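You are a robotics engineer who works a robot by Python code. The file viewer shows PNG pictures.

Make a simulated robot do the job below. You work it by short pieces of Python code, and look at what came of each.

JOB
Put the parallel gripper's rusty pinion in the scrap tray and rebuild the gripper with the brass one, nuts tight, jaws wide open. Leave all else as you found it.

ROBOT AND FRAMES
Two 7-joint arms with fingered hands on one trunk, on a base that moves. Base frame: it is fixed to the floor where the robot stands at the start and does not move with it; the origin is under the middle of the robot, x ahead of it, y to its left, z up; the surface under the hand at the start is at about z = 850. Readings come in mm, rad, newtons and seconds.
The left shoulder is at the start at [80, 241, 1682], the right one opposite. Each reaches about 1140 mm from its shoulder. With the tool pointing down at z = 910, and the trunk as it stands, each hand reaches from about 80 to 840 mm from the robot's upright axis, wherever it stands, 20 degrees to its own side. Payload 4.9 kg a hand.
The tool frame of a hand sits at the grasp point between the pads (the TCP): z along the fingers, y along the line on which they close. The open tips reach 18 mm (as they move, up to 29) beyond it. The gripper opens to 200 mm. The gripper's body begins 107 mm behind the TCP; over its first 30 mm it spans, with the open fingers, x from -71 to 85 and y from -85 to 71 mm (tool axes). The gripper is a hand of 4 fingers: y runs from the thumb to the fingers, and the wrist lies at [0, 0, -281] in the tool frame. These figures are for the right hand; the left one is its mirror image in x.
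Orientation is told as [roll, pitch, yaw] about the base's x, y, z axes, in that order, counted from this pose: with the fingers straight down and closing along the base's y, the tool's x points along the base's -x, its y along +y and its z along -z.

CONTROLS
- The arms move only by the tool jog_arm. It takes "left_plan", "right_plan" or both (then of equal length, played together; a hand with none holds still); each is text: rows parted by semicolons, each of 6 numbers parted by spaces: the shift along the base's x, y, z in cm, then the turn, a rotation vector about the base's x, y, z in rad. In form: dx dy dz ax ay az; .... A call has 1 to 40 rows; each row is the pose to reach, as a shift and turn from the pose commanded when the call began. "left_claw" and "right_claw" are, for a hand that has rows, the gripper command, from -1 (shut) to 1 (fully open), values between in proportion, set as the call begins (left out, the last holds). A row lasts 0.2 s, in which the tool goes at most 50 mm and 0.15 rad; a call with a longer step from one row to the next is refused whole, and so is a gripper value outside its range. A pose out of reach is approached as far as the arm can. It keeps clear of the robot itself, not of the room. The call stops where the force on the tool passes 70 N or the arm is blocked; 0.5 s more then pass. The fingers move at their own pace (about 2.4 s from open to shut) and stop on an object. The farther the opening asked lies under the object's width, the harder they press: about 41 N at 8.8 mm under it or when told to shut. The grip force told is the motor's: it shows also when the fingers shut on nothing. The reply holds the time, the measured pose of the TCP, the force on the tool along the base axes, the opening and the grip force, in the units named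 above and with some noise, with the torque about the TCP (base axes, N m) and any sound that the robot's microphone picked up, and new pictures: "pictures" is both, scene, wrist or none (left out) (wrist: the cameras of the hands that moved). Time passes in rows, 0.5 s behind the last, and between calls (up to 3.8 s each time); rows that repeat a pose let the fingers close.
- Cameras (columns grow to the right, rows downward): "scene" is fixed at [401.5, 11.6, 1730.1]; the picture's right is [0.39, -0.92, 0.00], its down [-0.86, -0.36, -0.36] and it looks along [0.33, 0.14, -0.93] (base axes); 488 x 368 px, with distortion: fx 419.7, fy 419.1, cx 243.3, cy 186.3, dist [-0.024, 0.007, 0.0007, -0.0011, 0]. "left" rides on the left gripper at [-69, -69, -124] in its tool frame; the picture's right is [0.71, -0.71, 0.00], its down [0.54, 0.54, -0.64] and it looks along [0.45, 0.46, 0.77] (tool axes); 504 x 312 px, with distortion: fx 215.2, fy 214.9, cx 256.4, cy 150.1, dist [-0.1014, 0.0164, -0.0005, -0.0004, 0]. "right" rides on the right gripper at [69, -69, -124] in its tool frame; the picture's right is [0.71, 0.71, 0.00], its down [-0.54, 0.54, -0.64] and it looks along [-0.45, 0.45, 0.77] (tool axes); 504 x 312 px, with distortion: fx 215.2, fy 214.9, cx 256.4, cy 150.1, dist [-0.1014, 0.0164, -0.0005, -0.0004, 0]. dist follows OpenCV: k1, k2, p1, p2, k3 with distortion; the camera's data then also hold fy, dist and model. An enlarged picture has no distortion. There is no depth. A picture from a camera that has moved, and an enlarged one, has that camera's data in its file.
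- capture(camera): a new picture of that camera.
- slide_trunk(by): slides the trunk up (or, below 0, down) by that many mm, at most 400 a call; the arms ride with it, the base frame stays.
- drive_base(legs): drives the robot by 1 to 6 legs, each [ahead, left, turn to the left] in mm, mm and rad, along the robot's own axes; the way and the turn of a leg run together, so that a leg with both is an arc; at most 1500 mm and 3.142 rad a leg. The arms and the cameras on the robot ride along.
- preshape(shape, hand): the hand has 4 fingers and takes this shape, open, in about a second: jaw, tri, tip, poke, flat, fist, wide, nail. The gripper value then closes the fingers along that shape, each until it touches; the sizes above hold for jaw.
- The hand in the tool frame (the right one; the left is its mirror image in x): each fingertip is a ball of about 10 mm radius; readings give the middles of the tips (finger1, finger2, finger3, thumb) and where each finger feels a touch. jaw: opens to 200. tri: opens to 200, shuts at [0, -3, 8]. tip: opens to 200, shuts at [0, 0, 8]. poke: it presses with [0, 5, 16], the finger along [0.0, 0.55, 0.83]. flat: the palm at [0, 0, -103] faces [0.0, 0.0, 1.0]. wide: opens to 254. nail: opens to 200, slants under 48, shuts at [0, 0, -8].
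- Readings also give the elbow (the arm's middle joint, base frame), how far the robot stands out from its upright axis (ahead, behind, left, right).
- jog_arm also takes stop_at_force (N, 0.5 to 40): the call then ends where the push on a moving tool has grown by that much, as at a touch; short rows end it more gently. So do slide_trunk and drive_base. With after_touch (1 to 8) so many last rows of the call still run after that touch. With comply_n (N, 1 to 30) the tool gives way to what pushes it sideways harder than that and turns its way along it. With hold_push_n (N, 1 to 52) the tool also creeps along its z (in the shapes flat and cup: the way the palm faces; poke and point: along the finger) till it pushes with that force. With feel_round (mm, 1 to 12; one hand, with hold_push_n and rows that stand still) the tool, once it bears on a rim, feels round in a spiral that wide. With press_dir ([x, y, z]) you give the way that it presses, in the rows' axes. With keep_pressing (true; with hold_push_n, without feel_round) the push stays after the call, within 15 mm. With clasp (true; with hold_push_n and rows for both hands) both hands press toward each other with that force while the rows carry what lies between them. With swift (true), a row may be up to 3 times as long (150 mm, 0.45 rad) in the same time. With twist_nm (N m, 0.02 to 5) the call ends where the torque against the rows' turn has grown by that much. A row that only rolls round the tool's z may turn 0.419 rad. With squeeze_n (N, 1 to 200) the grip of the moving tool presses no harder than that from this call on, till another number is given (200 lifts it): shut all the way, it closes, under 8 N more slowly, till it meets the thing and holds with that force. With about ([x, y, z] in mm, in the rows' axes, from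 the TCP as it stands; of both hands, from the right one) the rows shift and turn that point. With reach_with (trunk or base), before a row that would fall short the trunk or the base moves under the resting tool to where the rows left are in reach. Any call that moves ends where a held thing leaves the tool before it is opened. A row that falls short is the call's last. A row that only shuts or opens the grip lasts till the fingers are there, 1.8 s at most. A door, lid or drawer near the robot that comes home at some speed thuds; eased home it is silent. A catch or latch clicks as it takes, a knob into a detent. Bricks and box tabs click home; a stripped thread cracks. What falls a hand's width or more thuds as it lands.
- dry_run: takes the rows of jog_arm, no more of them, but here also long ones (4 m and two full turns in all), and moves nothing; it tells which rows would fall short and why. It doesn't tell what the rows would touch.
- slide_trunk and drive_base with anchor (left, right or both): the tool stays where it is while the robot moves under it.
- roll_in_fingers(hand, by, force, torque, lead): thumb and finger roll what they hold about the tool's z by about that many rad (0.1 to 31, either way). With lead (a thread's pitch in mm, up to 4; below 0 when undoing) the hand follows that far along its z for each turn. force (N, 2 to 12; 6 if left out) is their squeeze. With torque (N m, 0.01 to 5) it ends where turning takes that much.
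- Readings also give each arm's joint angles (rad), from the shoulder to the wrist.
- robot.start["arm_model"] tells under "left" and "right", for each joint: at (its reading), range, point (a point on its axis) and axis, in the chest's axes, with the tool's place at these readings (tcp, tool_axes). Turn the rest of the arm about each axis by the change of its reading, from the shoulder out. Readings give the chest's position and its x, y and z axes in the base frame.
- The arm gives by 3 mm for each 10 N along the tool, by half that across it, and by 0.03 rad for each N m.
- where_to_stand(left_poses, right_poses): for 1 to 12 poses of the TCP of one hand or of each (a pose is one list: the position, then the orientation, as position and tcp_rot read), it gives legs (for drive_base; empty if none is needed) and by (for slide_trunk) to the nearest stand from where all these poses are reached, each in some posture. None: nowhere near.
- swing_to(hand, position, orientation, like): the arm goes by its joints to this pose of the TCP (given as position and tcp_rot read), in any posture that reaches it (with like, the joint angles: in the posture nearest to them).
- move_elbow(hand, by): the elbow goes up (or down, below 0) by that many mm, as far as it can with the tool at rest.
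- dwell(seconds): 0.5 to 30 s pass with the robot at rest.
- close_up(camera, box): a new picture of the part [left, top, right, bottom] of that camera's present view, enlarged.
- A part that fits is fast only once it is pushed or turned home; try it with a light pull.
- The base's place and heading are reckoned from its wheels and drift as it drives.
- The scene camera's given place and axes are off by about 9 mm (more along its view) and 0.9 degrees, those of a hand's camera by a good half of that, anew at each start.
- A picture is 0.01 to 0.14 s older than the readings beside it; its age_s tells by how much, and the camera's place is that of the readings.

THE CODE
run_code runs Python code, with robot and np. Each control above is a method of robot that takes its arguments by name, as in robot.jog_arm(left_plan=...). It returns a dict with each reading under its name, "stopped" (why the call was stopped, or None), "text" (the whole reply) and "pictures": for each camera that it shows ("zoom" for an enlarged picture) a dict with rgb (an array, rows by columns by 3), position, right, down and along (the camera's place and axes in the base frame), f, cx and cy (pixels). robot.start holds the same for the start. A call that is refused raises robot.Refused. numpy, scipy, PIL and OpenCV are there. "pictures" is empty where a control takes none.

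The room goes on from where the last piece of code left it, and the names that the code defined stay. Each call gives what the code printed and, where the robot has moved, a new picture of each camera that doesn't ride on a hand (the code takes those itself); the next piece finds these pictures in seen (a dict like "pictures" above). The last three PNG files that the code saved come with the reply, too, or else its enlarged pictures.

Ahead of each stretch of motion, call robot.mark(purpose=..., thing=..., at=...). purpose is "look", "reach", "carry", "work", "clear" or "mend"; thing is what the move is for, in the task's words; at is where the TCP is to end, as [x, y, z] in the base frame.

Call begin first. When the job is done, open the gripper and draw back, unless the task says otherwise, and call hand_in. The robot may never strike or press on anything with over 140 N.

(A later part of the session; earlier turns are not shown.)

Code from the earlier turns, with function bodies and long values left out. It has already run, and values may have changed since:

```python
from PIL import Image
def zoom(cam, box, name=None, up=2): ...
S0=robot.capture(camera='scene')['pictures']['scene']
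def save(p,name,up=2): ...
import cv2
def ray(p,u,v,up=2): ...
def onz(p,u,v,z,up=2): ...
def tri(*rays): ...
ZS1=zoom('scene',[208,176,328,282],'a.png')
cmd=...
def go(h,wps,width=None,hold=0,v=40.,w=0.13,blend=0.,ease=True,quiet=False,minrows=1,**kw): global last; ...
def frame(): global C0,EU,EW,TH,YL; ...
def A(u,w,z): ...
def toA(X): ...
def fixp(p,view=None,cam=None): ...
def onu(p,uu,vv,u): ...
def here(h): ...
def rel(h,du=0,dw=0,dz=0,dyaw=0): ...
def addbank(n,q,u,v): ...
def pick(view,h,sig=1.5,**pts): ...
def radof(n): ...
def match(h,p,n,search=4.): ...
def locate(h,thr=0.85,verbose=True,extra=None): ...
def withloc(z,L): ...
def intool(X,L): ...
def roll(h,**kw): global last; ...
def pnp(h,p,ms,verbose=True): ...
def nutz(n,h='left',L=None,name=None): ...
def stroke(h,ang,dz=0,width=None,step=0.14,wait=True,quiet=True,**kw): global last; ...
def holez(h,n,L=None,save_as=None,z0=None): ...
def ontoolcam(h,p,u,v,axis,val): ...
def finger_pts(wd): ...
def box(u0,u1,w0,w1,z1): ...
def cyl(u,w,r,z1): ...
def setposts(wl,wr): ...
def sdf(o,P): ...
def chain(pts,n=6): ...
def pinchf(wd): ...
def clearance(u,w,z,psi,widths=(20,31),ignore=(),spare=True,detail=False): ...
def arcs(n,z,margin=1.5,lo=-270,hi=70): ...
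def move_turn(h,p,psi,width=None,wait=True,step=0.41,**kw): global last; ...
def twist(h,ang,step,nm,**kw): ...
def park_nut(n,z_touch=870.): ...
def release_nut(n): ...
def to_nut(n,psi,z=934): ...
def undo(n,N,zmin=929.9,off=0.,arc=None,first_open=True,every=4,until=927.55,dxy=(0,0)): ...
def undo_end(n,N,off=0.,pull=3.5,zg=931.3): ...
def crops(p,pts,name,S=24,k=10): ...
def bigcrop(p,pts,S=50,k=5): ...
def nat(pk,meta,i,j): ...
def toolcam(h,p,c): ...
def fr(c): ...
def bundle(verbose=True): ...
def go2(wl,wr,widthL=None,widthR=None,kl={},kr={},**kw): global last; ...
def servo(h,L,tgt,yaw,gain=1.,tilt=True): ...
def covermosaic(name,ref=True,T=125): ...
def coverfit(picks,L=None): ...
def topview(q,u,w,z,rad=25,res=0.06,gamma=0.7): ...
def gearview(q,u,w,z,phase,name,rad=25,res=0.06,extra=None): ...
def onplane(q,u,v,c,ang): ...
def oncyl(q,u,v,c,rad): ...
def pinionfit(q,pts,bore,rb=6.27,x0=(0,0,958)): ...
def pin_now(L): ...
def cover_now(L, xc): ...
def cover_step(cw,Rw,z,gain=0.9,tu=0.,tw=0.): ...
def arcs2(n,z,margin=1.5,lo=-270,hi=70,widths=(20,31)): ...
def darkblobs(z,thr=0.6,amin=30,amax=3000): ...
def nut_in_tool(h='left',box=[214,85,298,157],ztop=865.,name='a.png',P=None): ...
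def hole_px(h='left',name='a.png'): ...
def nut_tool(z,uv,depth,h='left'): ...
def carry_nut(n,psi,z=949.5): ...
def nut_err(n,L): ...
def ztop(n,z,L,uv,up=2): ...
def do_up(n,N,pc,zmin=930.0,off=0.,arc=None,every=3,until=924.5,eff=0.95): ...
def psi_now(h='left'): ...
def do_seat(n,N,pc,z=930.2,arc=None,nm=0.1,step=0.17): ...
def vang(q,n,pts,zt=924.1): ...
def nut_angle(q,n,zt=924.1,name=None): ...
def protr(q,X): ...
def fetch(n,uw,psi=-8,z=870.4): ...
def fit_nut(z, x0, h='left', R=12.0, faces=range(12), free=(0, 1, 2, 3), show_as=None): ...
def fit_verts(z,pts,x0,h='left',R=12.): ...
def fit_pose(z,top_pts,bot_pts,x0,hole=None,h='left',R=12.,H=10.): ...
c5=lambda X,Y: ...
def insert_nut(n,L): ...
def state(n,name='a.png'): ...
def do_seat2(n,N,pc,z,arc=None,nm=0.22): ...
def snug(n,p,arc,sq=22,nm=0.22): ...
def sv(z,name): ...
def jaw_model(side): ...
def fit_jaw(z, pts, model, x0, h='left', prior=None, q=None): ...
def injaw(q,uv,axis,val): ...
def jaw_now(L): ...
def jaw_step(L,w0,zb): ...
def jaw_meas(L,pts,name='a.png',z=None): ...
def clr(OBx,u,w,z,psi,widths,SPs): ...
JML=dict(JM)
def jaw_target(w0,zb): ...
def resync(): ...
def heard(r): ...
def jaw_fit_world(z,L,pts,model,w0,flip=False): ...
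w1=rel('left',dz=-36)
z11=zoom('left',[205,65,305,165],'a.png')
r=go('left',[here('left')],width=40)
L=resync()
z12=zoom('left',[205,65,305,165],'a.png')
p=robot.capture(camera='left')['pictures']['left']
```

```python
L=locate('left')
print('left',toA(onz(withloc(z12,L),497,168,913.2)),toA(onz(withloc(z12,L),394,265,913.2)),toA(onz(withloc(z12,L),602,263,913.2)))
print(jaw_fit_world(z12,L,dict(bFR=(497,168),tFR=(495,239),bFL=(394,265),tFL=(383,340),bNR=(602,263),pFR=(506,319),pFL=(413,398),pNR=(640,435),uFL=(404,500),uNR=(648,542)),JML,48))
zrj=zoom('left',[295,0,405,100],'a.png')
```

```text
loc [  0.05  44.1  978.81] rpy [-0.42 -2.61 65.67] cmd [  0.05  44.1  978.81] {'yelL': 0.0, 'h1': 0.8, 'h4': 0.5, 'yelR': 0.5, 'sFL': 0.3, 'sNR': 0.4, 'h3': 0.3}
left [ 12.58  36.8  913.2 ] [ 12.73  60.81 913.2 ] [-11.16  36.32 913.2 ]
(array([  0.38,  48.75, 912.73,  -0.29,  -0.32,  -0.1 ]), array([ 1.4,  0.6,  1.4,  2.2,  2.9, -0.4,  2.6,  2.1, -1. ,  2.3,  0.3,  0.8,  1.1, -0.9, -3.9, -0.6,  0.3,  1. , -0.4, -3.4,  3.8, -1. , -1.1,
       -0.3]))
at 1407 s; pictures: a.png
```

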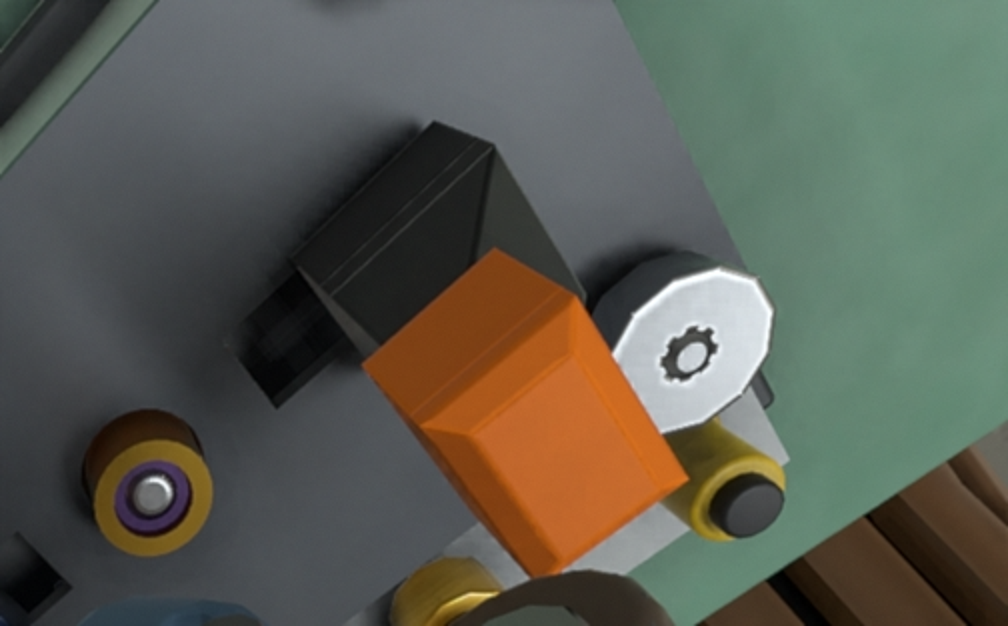

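```python
q=withloc(zrj,L)
print('bottom corners',toA(onz(q,435,121,913.0)),toA(onz(q,292,263,913.0)))
for k,uv,u in [('bFR',(435,121),12),('bFL',(292,263),12),('tFR',(494,146),12),('tFL',(331,296),12),('pad low out',(495,248),12.3),('pad low in',(362,365),12.3),('pad up out',(577,295),12.3),('pad up in',(420,428),12.3)]:
    print(k,onu(q,*uv,u))
q=withloc(z12,L)
for k,uv in [('L pad low in',(506,319)),('L pad low out',(413,398)),('L pad up out',(404,500)),('L bFR',(497,168))]: print(k,onu(q,*uv,12.5))
```

```text
bottom corners [ 10.85 -60.34 913.  ] [ 10.1  -35.93 913.  ]
bFR [ 12.   -59.72 916.67]
bFL [ 12.   -35.66 918.99]
tFR [ 12.   -59.5  940.14]
tFL [ 12.   -36.09 940.53]
pad low out [ 12.3  -50.09 965.26]
pad low in [ 12.3  -33.25 965.61]
pad up out [ 12.3  -50.14 986.99]
pad up in [ 12.3  -33.17 987.75]
L pad low in [ 12.5   34.35 962.12]
L pad low out [ 12.5   51.96 961.49]
L pad up out [ 12.5   51.49 983.91]
L bFR [ 12.5   36.89 912.92]
at 1407 s; pictures: none, as the robot has not moved
```

```python
zsn=zoom('scene',[225,175,325,250],'b.png')
qs=fixp(zsn,'S');qh=withloc(zrj,L)
for k,a,b in [('pad up FL',(660,279),(420,428)),('pad up FR',(742,303),(577,295)),('pad up NR',(709,423),(688,480)),('block top FR',(755,399),(494,146)),('stud NR',(726,656),(691,357)),('hub',(451,383),(153,494))]:
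    X,e=tri(ray(qs,*a),ray(qh,*b));print(k,toA(X),e)
print('scene only, u=-12: bottom',onu(qs,601,503,-12),onu(qs,711,536,-12),' z=913:',toA(onz(qs,601,503,913)),toA(onz(qs,711,536,913)))
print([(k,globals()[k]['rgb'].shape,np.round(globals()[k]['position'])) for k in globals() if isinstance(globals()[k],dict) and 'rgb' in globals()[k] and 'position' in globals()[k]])
```

```text
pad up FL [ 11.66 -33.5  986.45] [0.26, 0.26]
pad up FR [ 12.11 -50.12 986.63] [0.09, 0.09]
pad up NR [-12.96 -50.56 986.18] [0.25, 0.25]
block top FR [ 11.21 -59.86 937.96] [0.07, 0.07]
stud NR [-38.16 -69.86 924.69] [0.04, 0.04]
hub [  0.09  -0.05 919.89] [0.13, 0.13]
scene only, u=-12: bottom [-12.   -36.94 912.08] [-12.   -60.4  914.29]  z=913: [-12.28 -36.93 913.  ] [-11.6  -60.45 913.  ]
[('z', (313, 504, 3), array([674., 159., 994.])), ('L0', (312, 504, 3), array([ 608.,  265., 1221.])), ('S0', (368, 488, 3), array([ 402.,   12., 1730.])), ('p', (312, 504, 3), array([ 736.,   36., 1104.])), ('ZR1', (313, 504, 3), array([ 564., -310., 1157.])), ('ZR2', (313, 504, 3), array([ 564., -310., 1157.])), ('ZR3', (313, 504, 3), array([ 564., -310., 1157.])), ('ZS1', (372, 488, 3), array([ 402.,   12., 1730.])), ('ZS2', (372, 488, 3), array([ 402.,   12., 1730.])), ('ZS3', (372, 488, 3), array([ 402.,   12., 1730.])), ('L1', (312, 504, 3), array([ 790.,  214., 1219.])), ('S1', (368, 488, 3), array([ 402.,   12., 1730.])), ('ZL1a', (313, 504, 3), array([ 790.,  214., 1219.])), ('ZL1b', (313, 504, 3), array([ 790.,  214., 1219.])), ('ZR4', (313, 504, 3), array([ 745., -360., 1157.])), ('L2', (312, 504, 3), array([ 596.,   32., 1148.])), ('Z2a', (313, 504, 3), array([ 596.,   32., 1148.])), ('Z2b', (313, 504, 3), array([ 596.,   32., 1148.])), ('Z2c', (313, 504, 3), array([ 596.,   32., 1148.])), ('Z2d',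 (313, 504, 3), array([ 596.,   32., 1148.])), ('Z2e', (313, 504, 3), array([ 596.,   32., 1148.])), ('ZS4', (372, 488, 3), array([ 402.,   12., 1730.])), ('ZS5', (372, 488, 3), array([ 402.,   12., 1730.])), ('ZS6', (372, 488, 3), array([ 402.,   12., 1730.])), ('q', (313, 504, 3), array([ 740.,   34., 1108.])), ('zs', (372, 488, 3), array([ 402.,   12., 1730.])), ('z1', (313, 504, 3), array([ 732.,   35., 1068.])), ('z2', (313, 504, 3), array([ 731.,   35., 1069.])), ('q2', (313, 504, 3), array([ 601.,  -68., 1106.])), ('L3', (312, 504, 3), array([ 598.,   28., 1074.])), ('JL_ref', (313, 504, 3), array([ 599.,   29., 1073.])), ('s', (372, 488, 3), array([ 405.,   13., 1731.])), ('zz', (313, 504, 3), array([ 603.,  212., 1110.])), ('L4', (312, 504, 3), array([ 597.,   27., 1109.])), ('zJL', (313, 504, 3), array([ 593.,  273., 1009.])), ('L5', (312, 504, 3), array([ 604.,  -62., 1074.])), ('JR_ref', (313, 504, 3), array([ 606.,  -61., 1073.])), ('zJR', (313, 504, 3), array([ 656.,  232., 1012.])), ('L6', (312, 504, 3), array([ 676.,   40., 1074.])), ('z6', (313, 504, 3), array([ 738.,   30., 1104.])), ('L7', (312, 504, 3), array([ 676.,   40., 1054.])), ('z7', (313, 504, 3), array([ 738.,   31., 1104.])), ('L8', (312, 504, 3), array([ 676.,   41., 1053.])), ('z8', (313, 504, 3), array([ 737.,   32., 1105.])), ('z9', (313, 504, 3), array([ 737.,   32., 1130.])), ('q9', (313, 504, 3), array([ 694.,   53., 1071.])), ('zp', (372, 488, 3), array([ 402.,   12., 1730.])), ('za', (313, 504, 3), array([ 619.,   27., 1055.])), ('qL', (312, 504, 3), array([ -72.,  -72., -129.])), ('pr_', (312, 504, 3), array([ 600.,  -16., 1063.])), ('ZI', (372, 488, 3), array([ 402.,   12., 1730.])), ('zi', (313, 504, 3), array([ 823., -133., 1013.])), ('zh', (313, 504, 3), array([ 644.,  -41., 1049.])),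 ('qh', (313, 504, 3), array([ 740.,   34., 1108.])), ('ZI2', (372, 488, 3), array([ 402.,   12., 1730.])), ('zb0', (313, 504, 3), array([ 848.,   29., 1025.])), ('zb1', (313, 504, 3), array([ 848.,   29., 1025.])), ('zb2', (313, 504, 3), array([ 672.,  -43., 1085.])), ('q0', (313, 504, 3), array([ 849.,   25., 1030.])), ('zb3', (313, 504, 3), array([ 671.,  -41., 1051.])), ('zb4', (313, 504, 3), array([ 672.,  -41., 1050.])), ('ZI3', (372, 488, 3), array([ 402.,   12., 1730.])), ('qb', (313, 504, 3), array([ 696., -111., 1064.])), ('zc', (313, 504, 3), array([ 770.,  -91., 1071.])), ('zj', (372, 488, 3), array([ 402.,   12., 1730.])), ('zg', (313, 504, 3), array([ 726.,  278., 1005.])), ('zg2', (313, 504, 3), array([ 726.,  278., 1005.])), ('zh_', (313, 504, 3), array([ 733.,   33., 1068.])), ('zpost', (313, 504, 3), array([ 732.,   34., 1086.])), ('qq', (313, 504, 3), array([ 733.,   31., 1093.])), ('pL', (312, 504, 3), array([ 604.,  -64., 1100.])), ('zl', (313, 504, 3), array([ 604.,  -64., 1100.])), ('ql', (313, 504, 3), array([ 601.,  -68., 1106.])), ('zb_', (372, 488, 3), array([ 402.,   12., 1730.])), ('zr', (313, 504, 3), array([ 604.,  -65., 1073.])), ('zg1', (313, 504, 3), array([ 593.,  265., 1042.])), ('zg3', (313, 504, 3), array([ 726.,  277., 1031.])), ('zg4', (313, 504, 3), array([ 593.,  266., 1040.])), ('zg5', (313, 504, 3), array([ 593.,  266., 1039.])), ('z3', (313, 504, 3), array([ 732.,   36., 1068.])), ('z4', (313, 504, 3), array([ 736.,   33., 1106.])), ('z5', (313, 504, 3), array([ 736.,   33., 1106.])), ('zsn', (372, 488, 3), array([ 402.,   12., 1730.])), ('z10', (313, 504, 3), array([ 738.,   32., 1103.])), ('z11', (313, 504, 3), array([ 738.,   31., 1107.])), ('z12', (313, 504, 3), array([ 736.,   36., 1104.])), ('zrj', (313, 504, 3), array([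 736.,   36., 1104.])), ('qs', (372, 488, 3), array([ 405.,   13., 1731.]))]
at 1407 s; pictures: b.png
```

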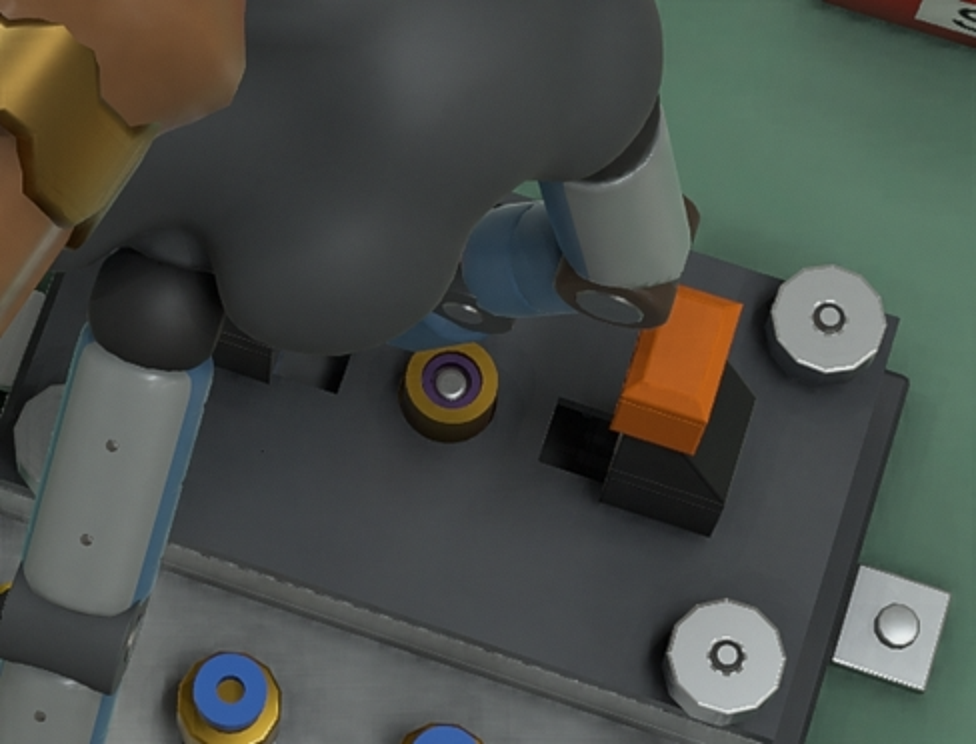

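```python
robot.mark(purpose='clear', thing='left jaw', at=list(A(-20,235,1100)))
p,R=here('left')
r=go('left',[(np.r_[p[:2],1035],R)],v=28,quiet=True,ease=False);print(r['stopped'],r['left_wrist_force'])
wp=[(A(-5,90,1075),R),(A(-20,235,1100),R)]
r=go('left',wp,width=200,blend=25,v=24)
zf=zoom('scene',[205,165,335,285],'a.png')
for k,nm in [('ZS1','b.png'),('ZS4','c.png')]: sv(globals()[k],nm)
```

```text
None [-0.3, 0.1, 0.3]
t=1412.8 stopped=None cmd=[ 630.48  289.42 1100.  ] position=[630.2, 288.8, 1099.4] tcp_rot=[-0.001, -0.004, 0.067] wrist_force=[-0.1, 0.2, 0.1] torque=[0.0, 0.01, -0.03] width=199.6 gripper_force=0.1 fingertips=[[-144.1, -0.2, -12.4], [0.9, 110.0, 7.8], [146.2, 0.2, -11.9], [0.5, -110.1, 8.0]]
   left joints allow a turn about the tool's z of: [5.411, -1.396]
at 1413 s; pictures: scene, a.png, b.png, c.png
```

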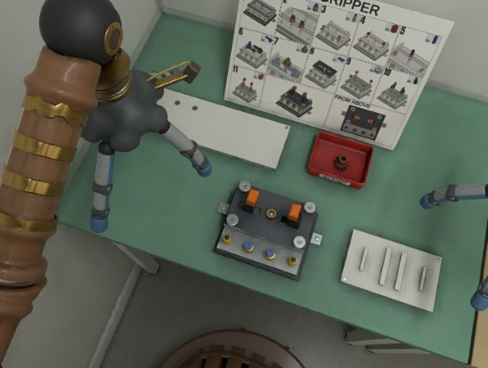

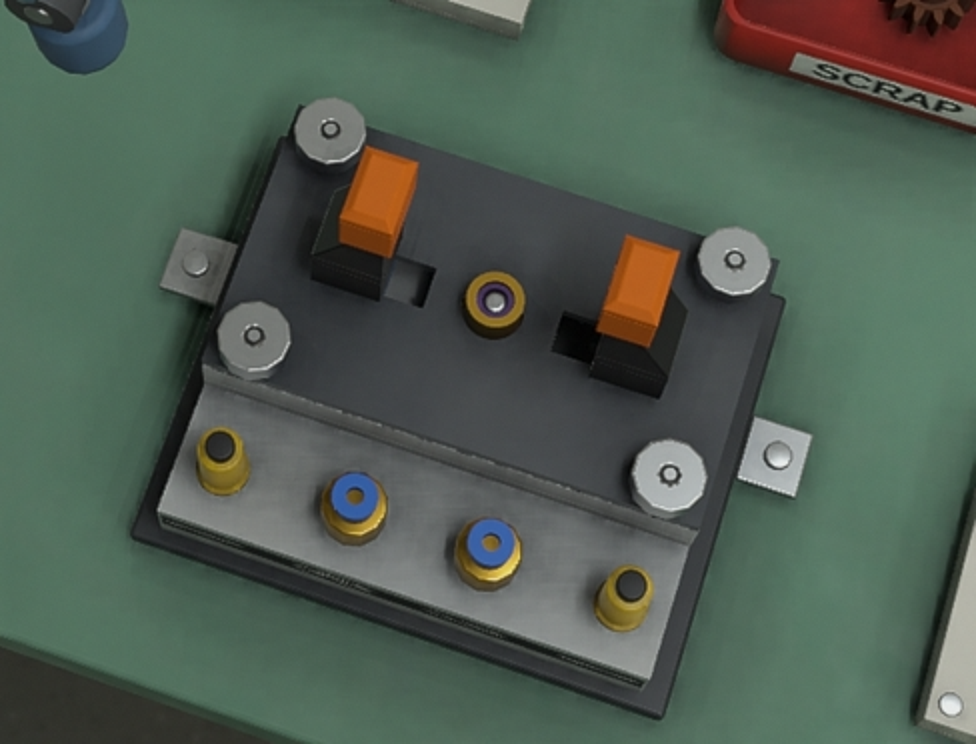

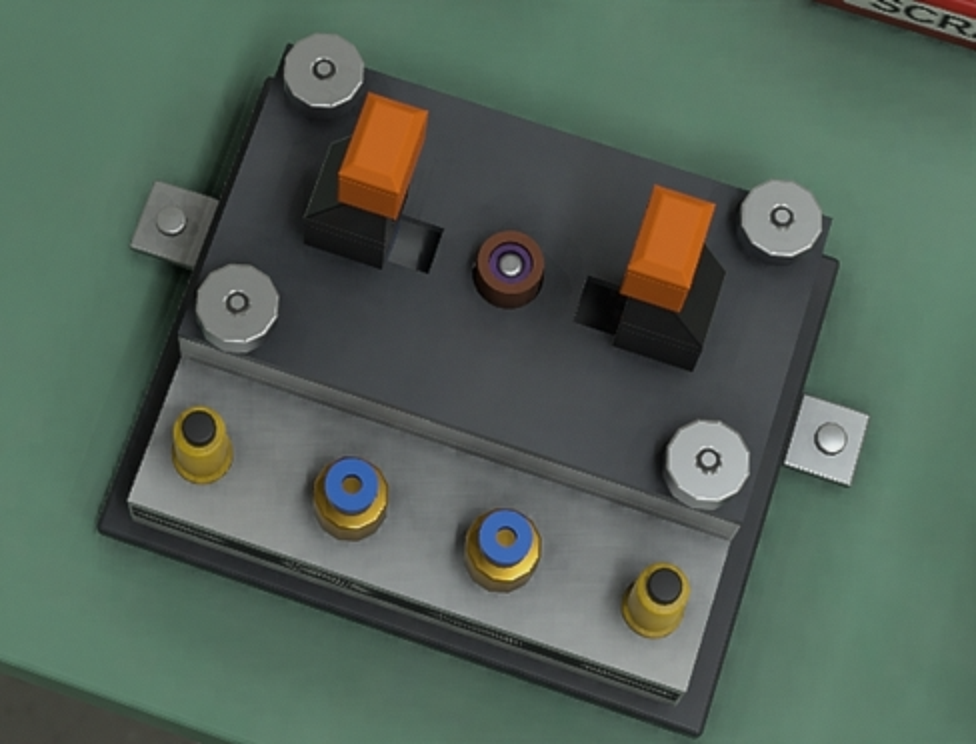

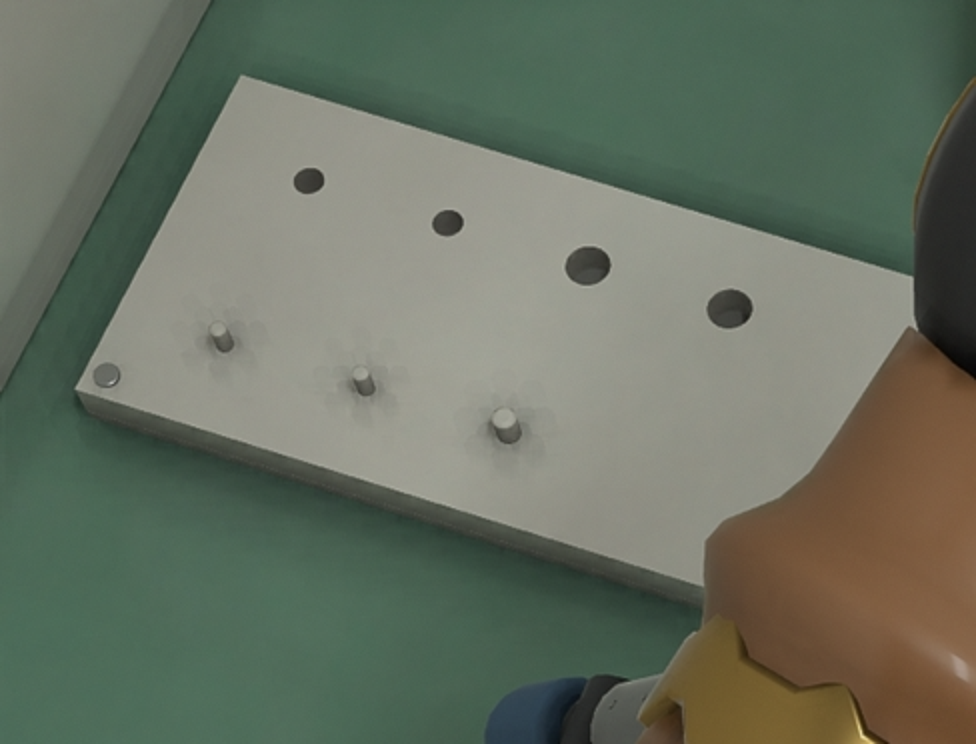

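```python
def KR(z): 
    K=np.array([[z['f'],0,z['cx']],[0,z['f'],z['cy']],[0,0,1.]]);R=np.array([z['right'],z['down'],z['along']]);return K@R
H=KR(ZS1)@np.linalg.inv(KR(zf))
w=cv2.warpPerspective(zf['rgb'],H,(488,372),flags=cv2.INTER_CUBIC)
g1=cv2.cvtColor(ZS1['rgb'],cv2.COLOR_RGB2GRAY);g2=cv2.cvtColor(w,cv2.COLOR_RGB2GRAY)
im=np.dstack([g1,g2,g2]).astype(float);im=(255*(im/255)**0.6).astype(np.uint8)
Image.fromarray(im).crop((70,0,440,270)).resize((1110,810),Image.BICUBIC).save('a.png')
zt=zoom('scene',[295,120,385,195],'b.png')
S=robot.capture(camera='scene')['pictures']['scene']
Image.fromarray(np.hstack([S0['rgb'],S['rgb']])).save('c.png')
qs=fixp(zf,'S')
print('L',toA(onz(qs,311,279,913.3)),toA(onz(qs,381,299,913.3)),'R',toA(onz(qs,590,376,913.3)),toA(onz(qs,661,397,913.3)))
qs=fixp(ZS1,'S')
print('start L',toA(onz(qs,304,242,913.3)),toA(onz(qs,383,266,913.3)),'R',toA(onz(qs,614,346,913.3)),toA(onz(qs,694,370,913.3)))
```

```text
L [-10.25  60.26 913.3 ] [ -9.24  36.17 913.3 ] R [-11.87 -36.67 913.3 ] [-11.08 -60.57 913.3 ]
start L [-11.03  59.34 913.3 ] [-10.43  35.21 913.3 ] R [-11.52 -35.39 913.3 ] [-10.84 -59.21 913.3 ]
at 1413 s; pictures: a.png, b.png, c.png
```

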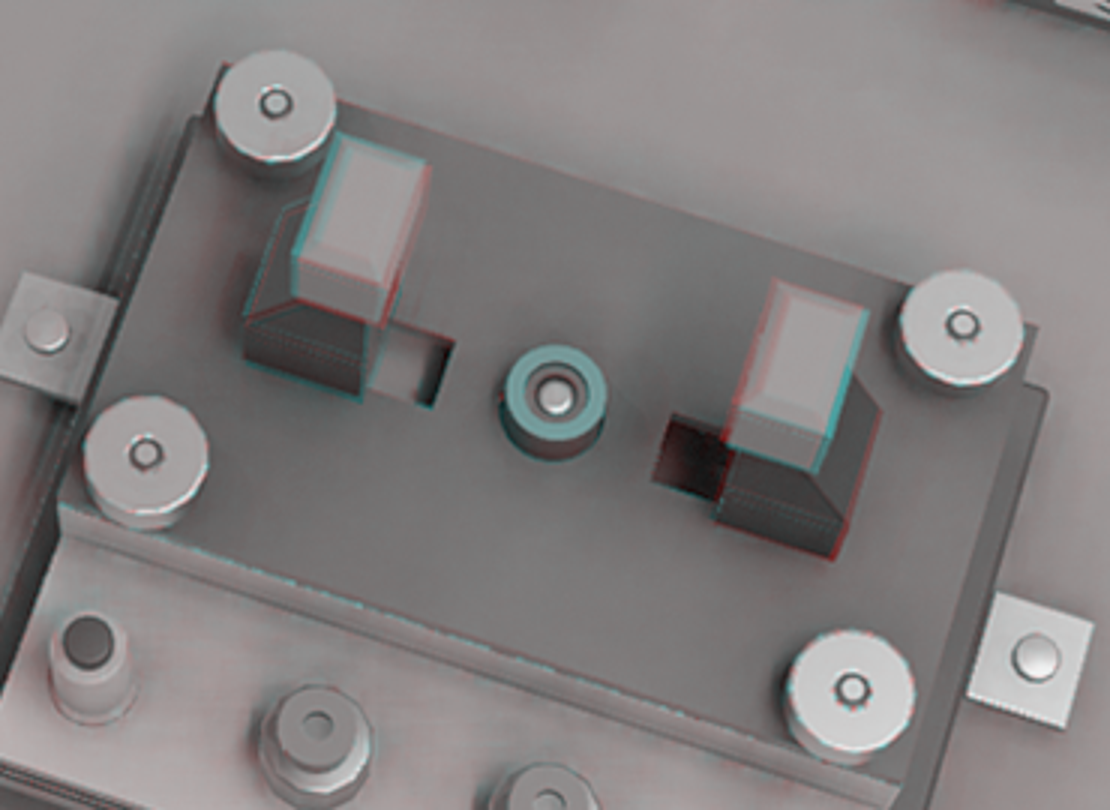

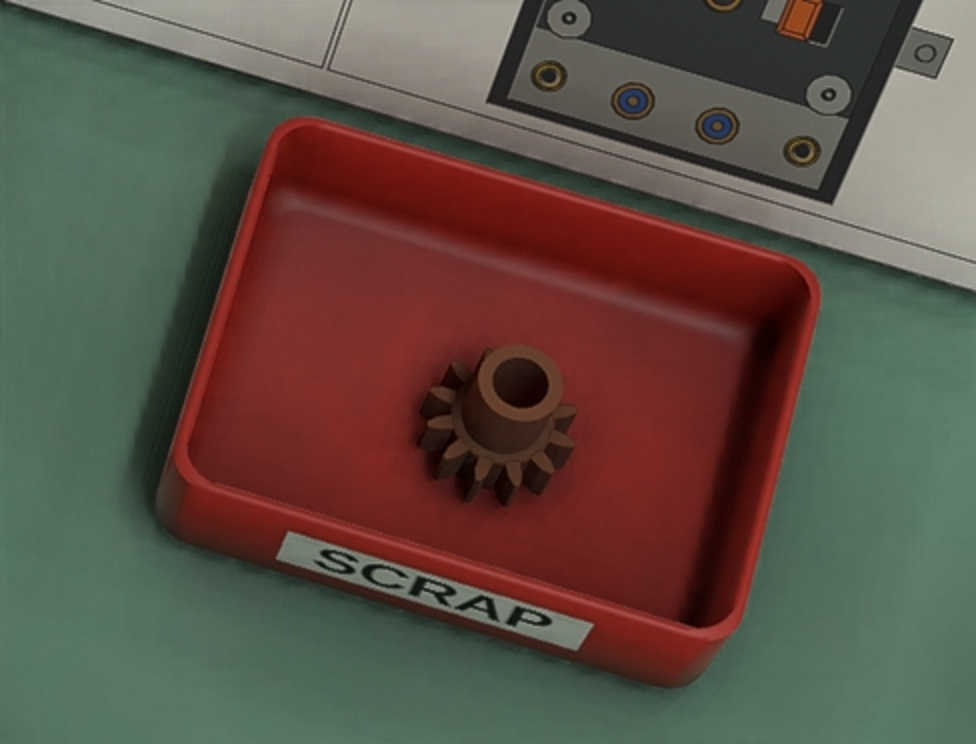

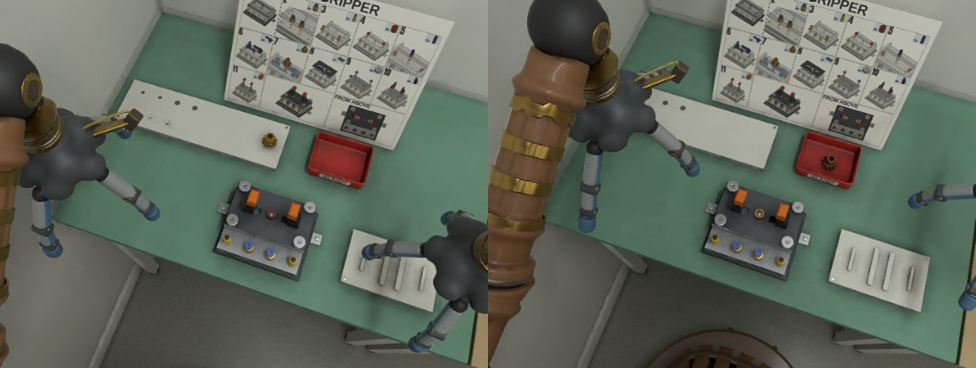

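Request:
hand_in()

```text
Handed in.
```

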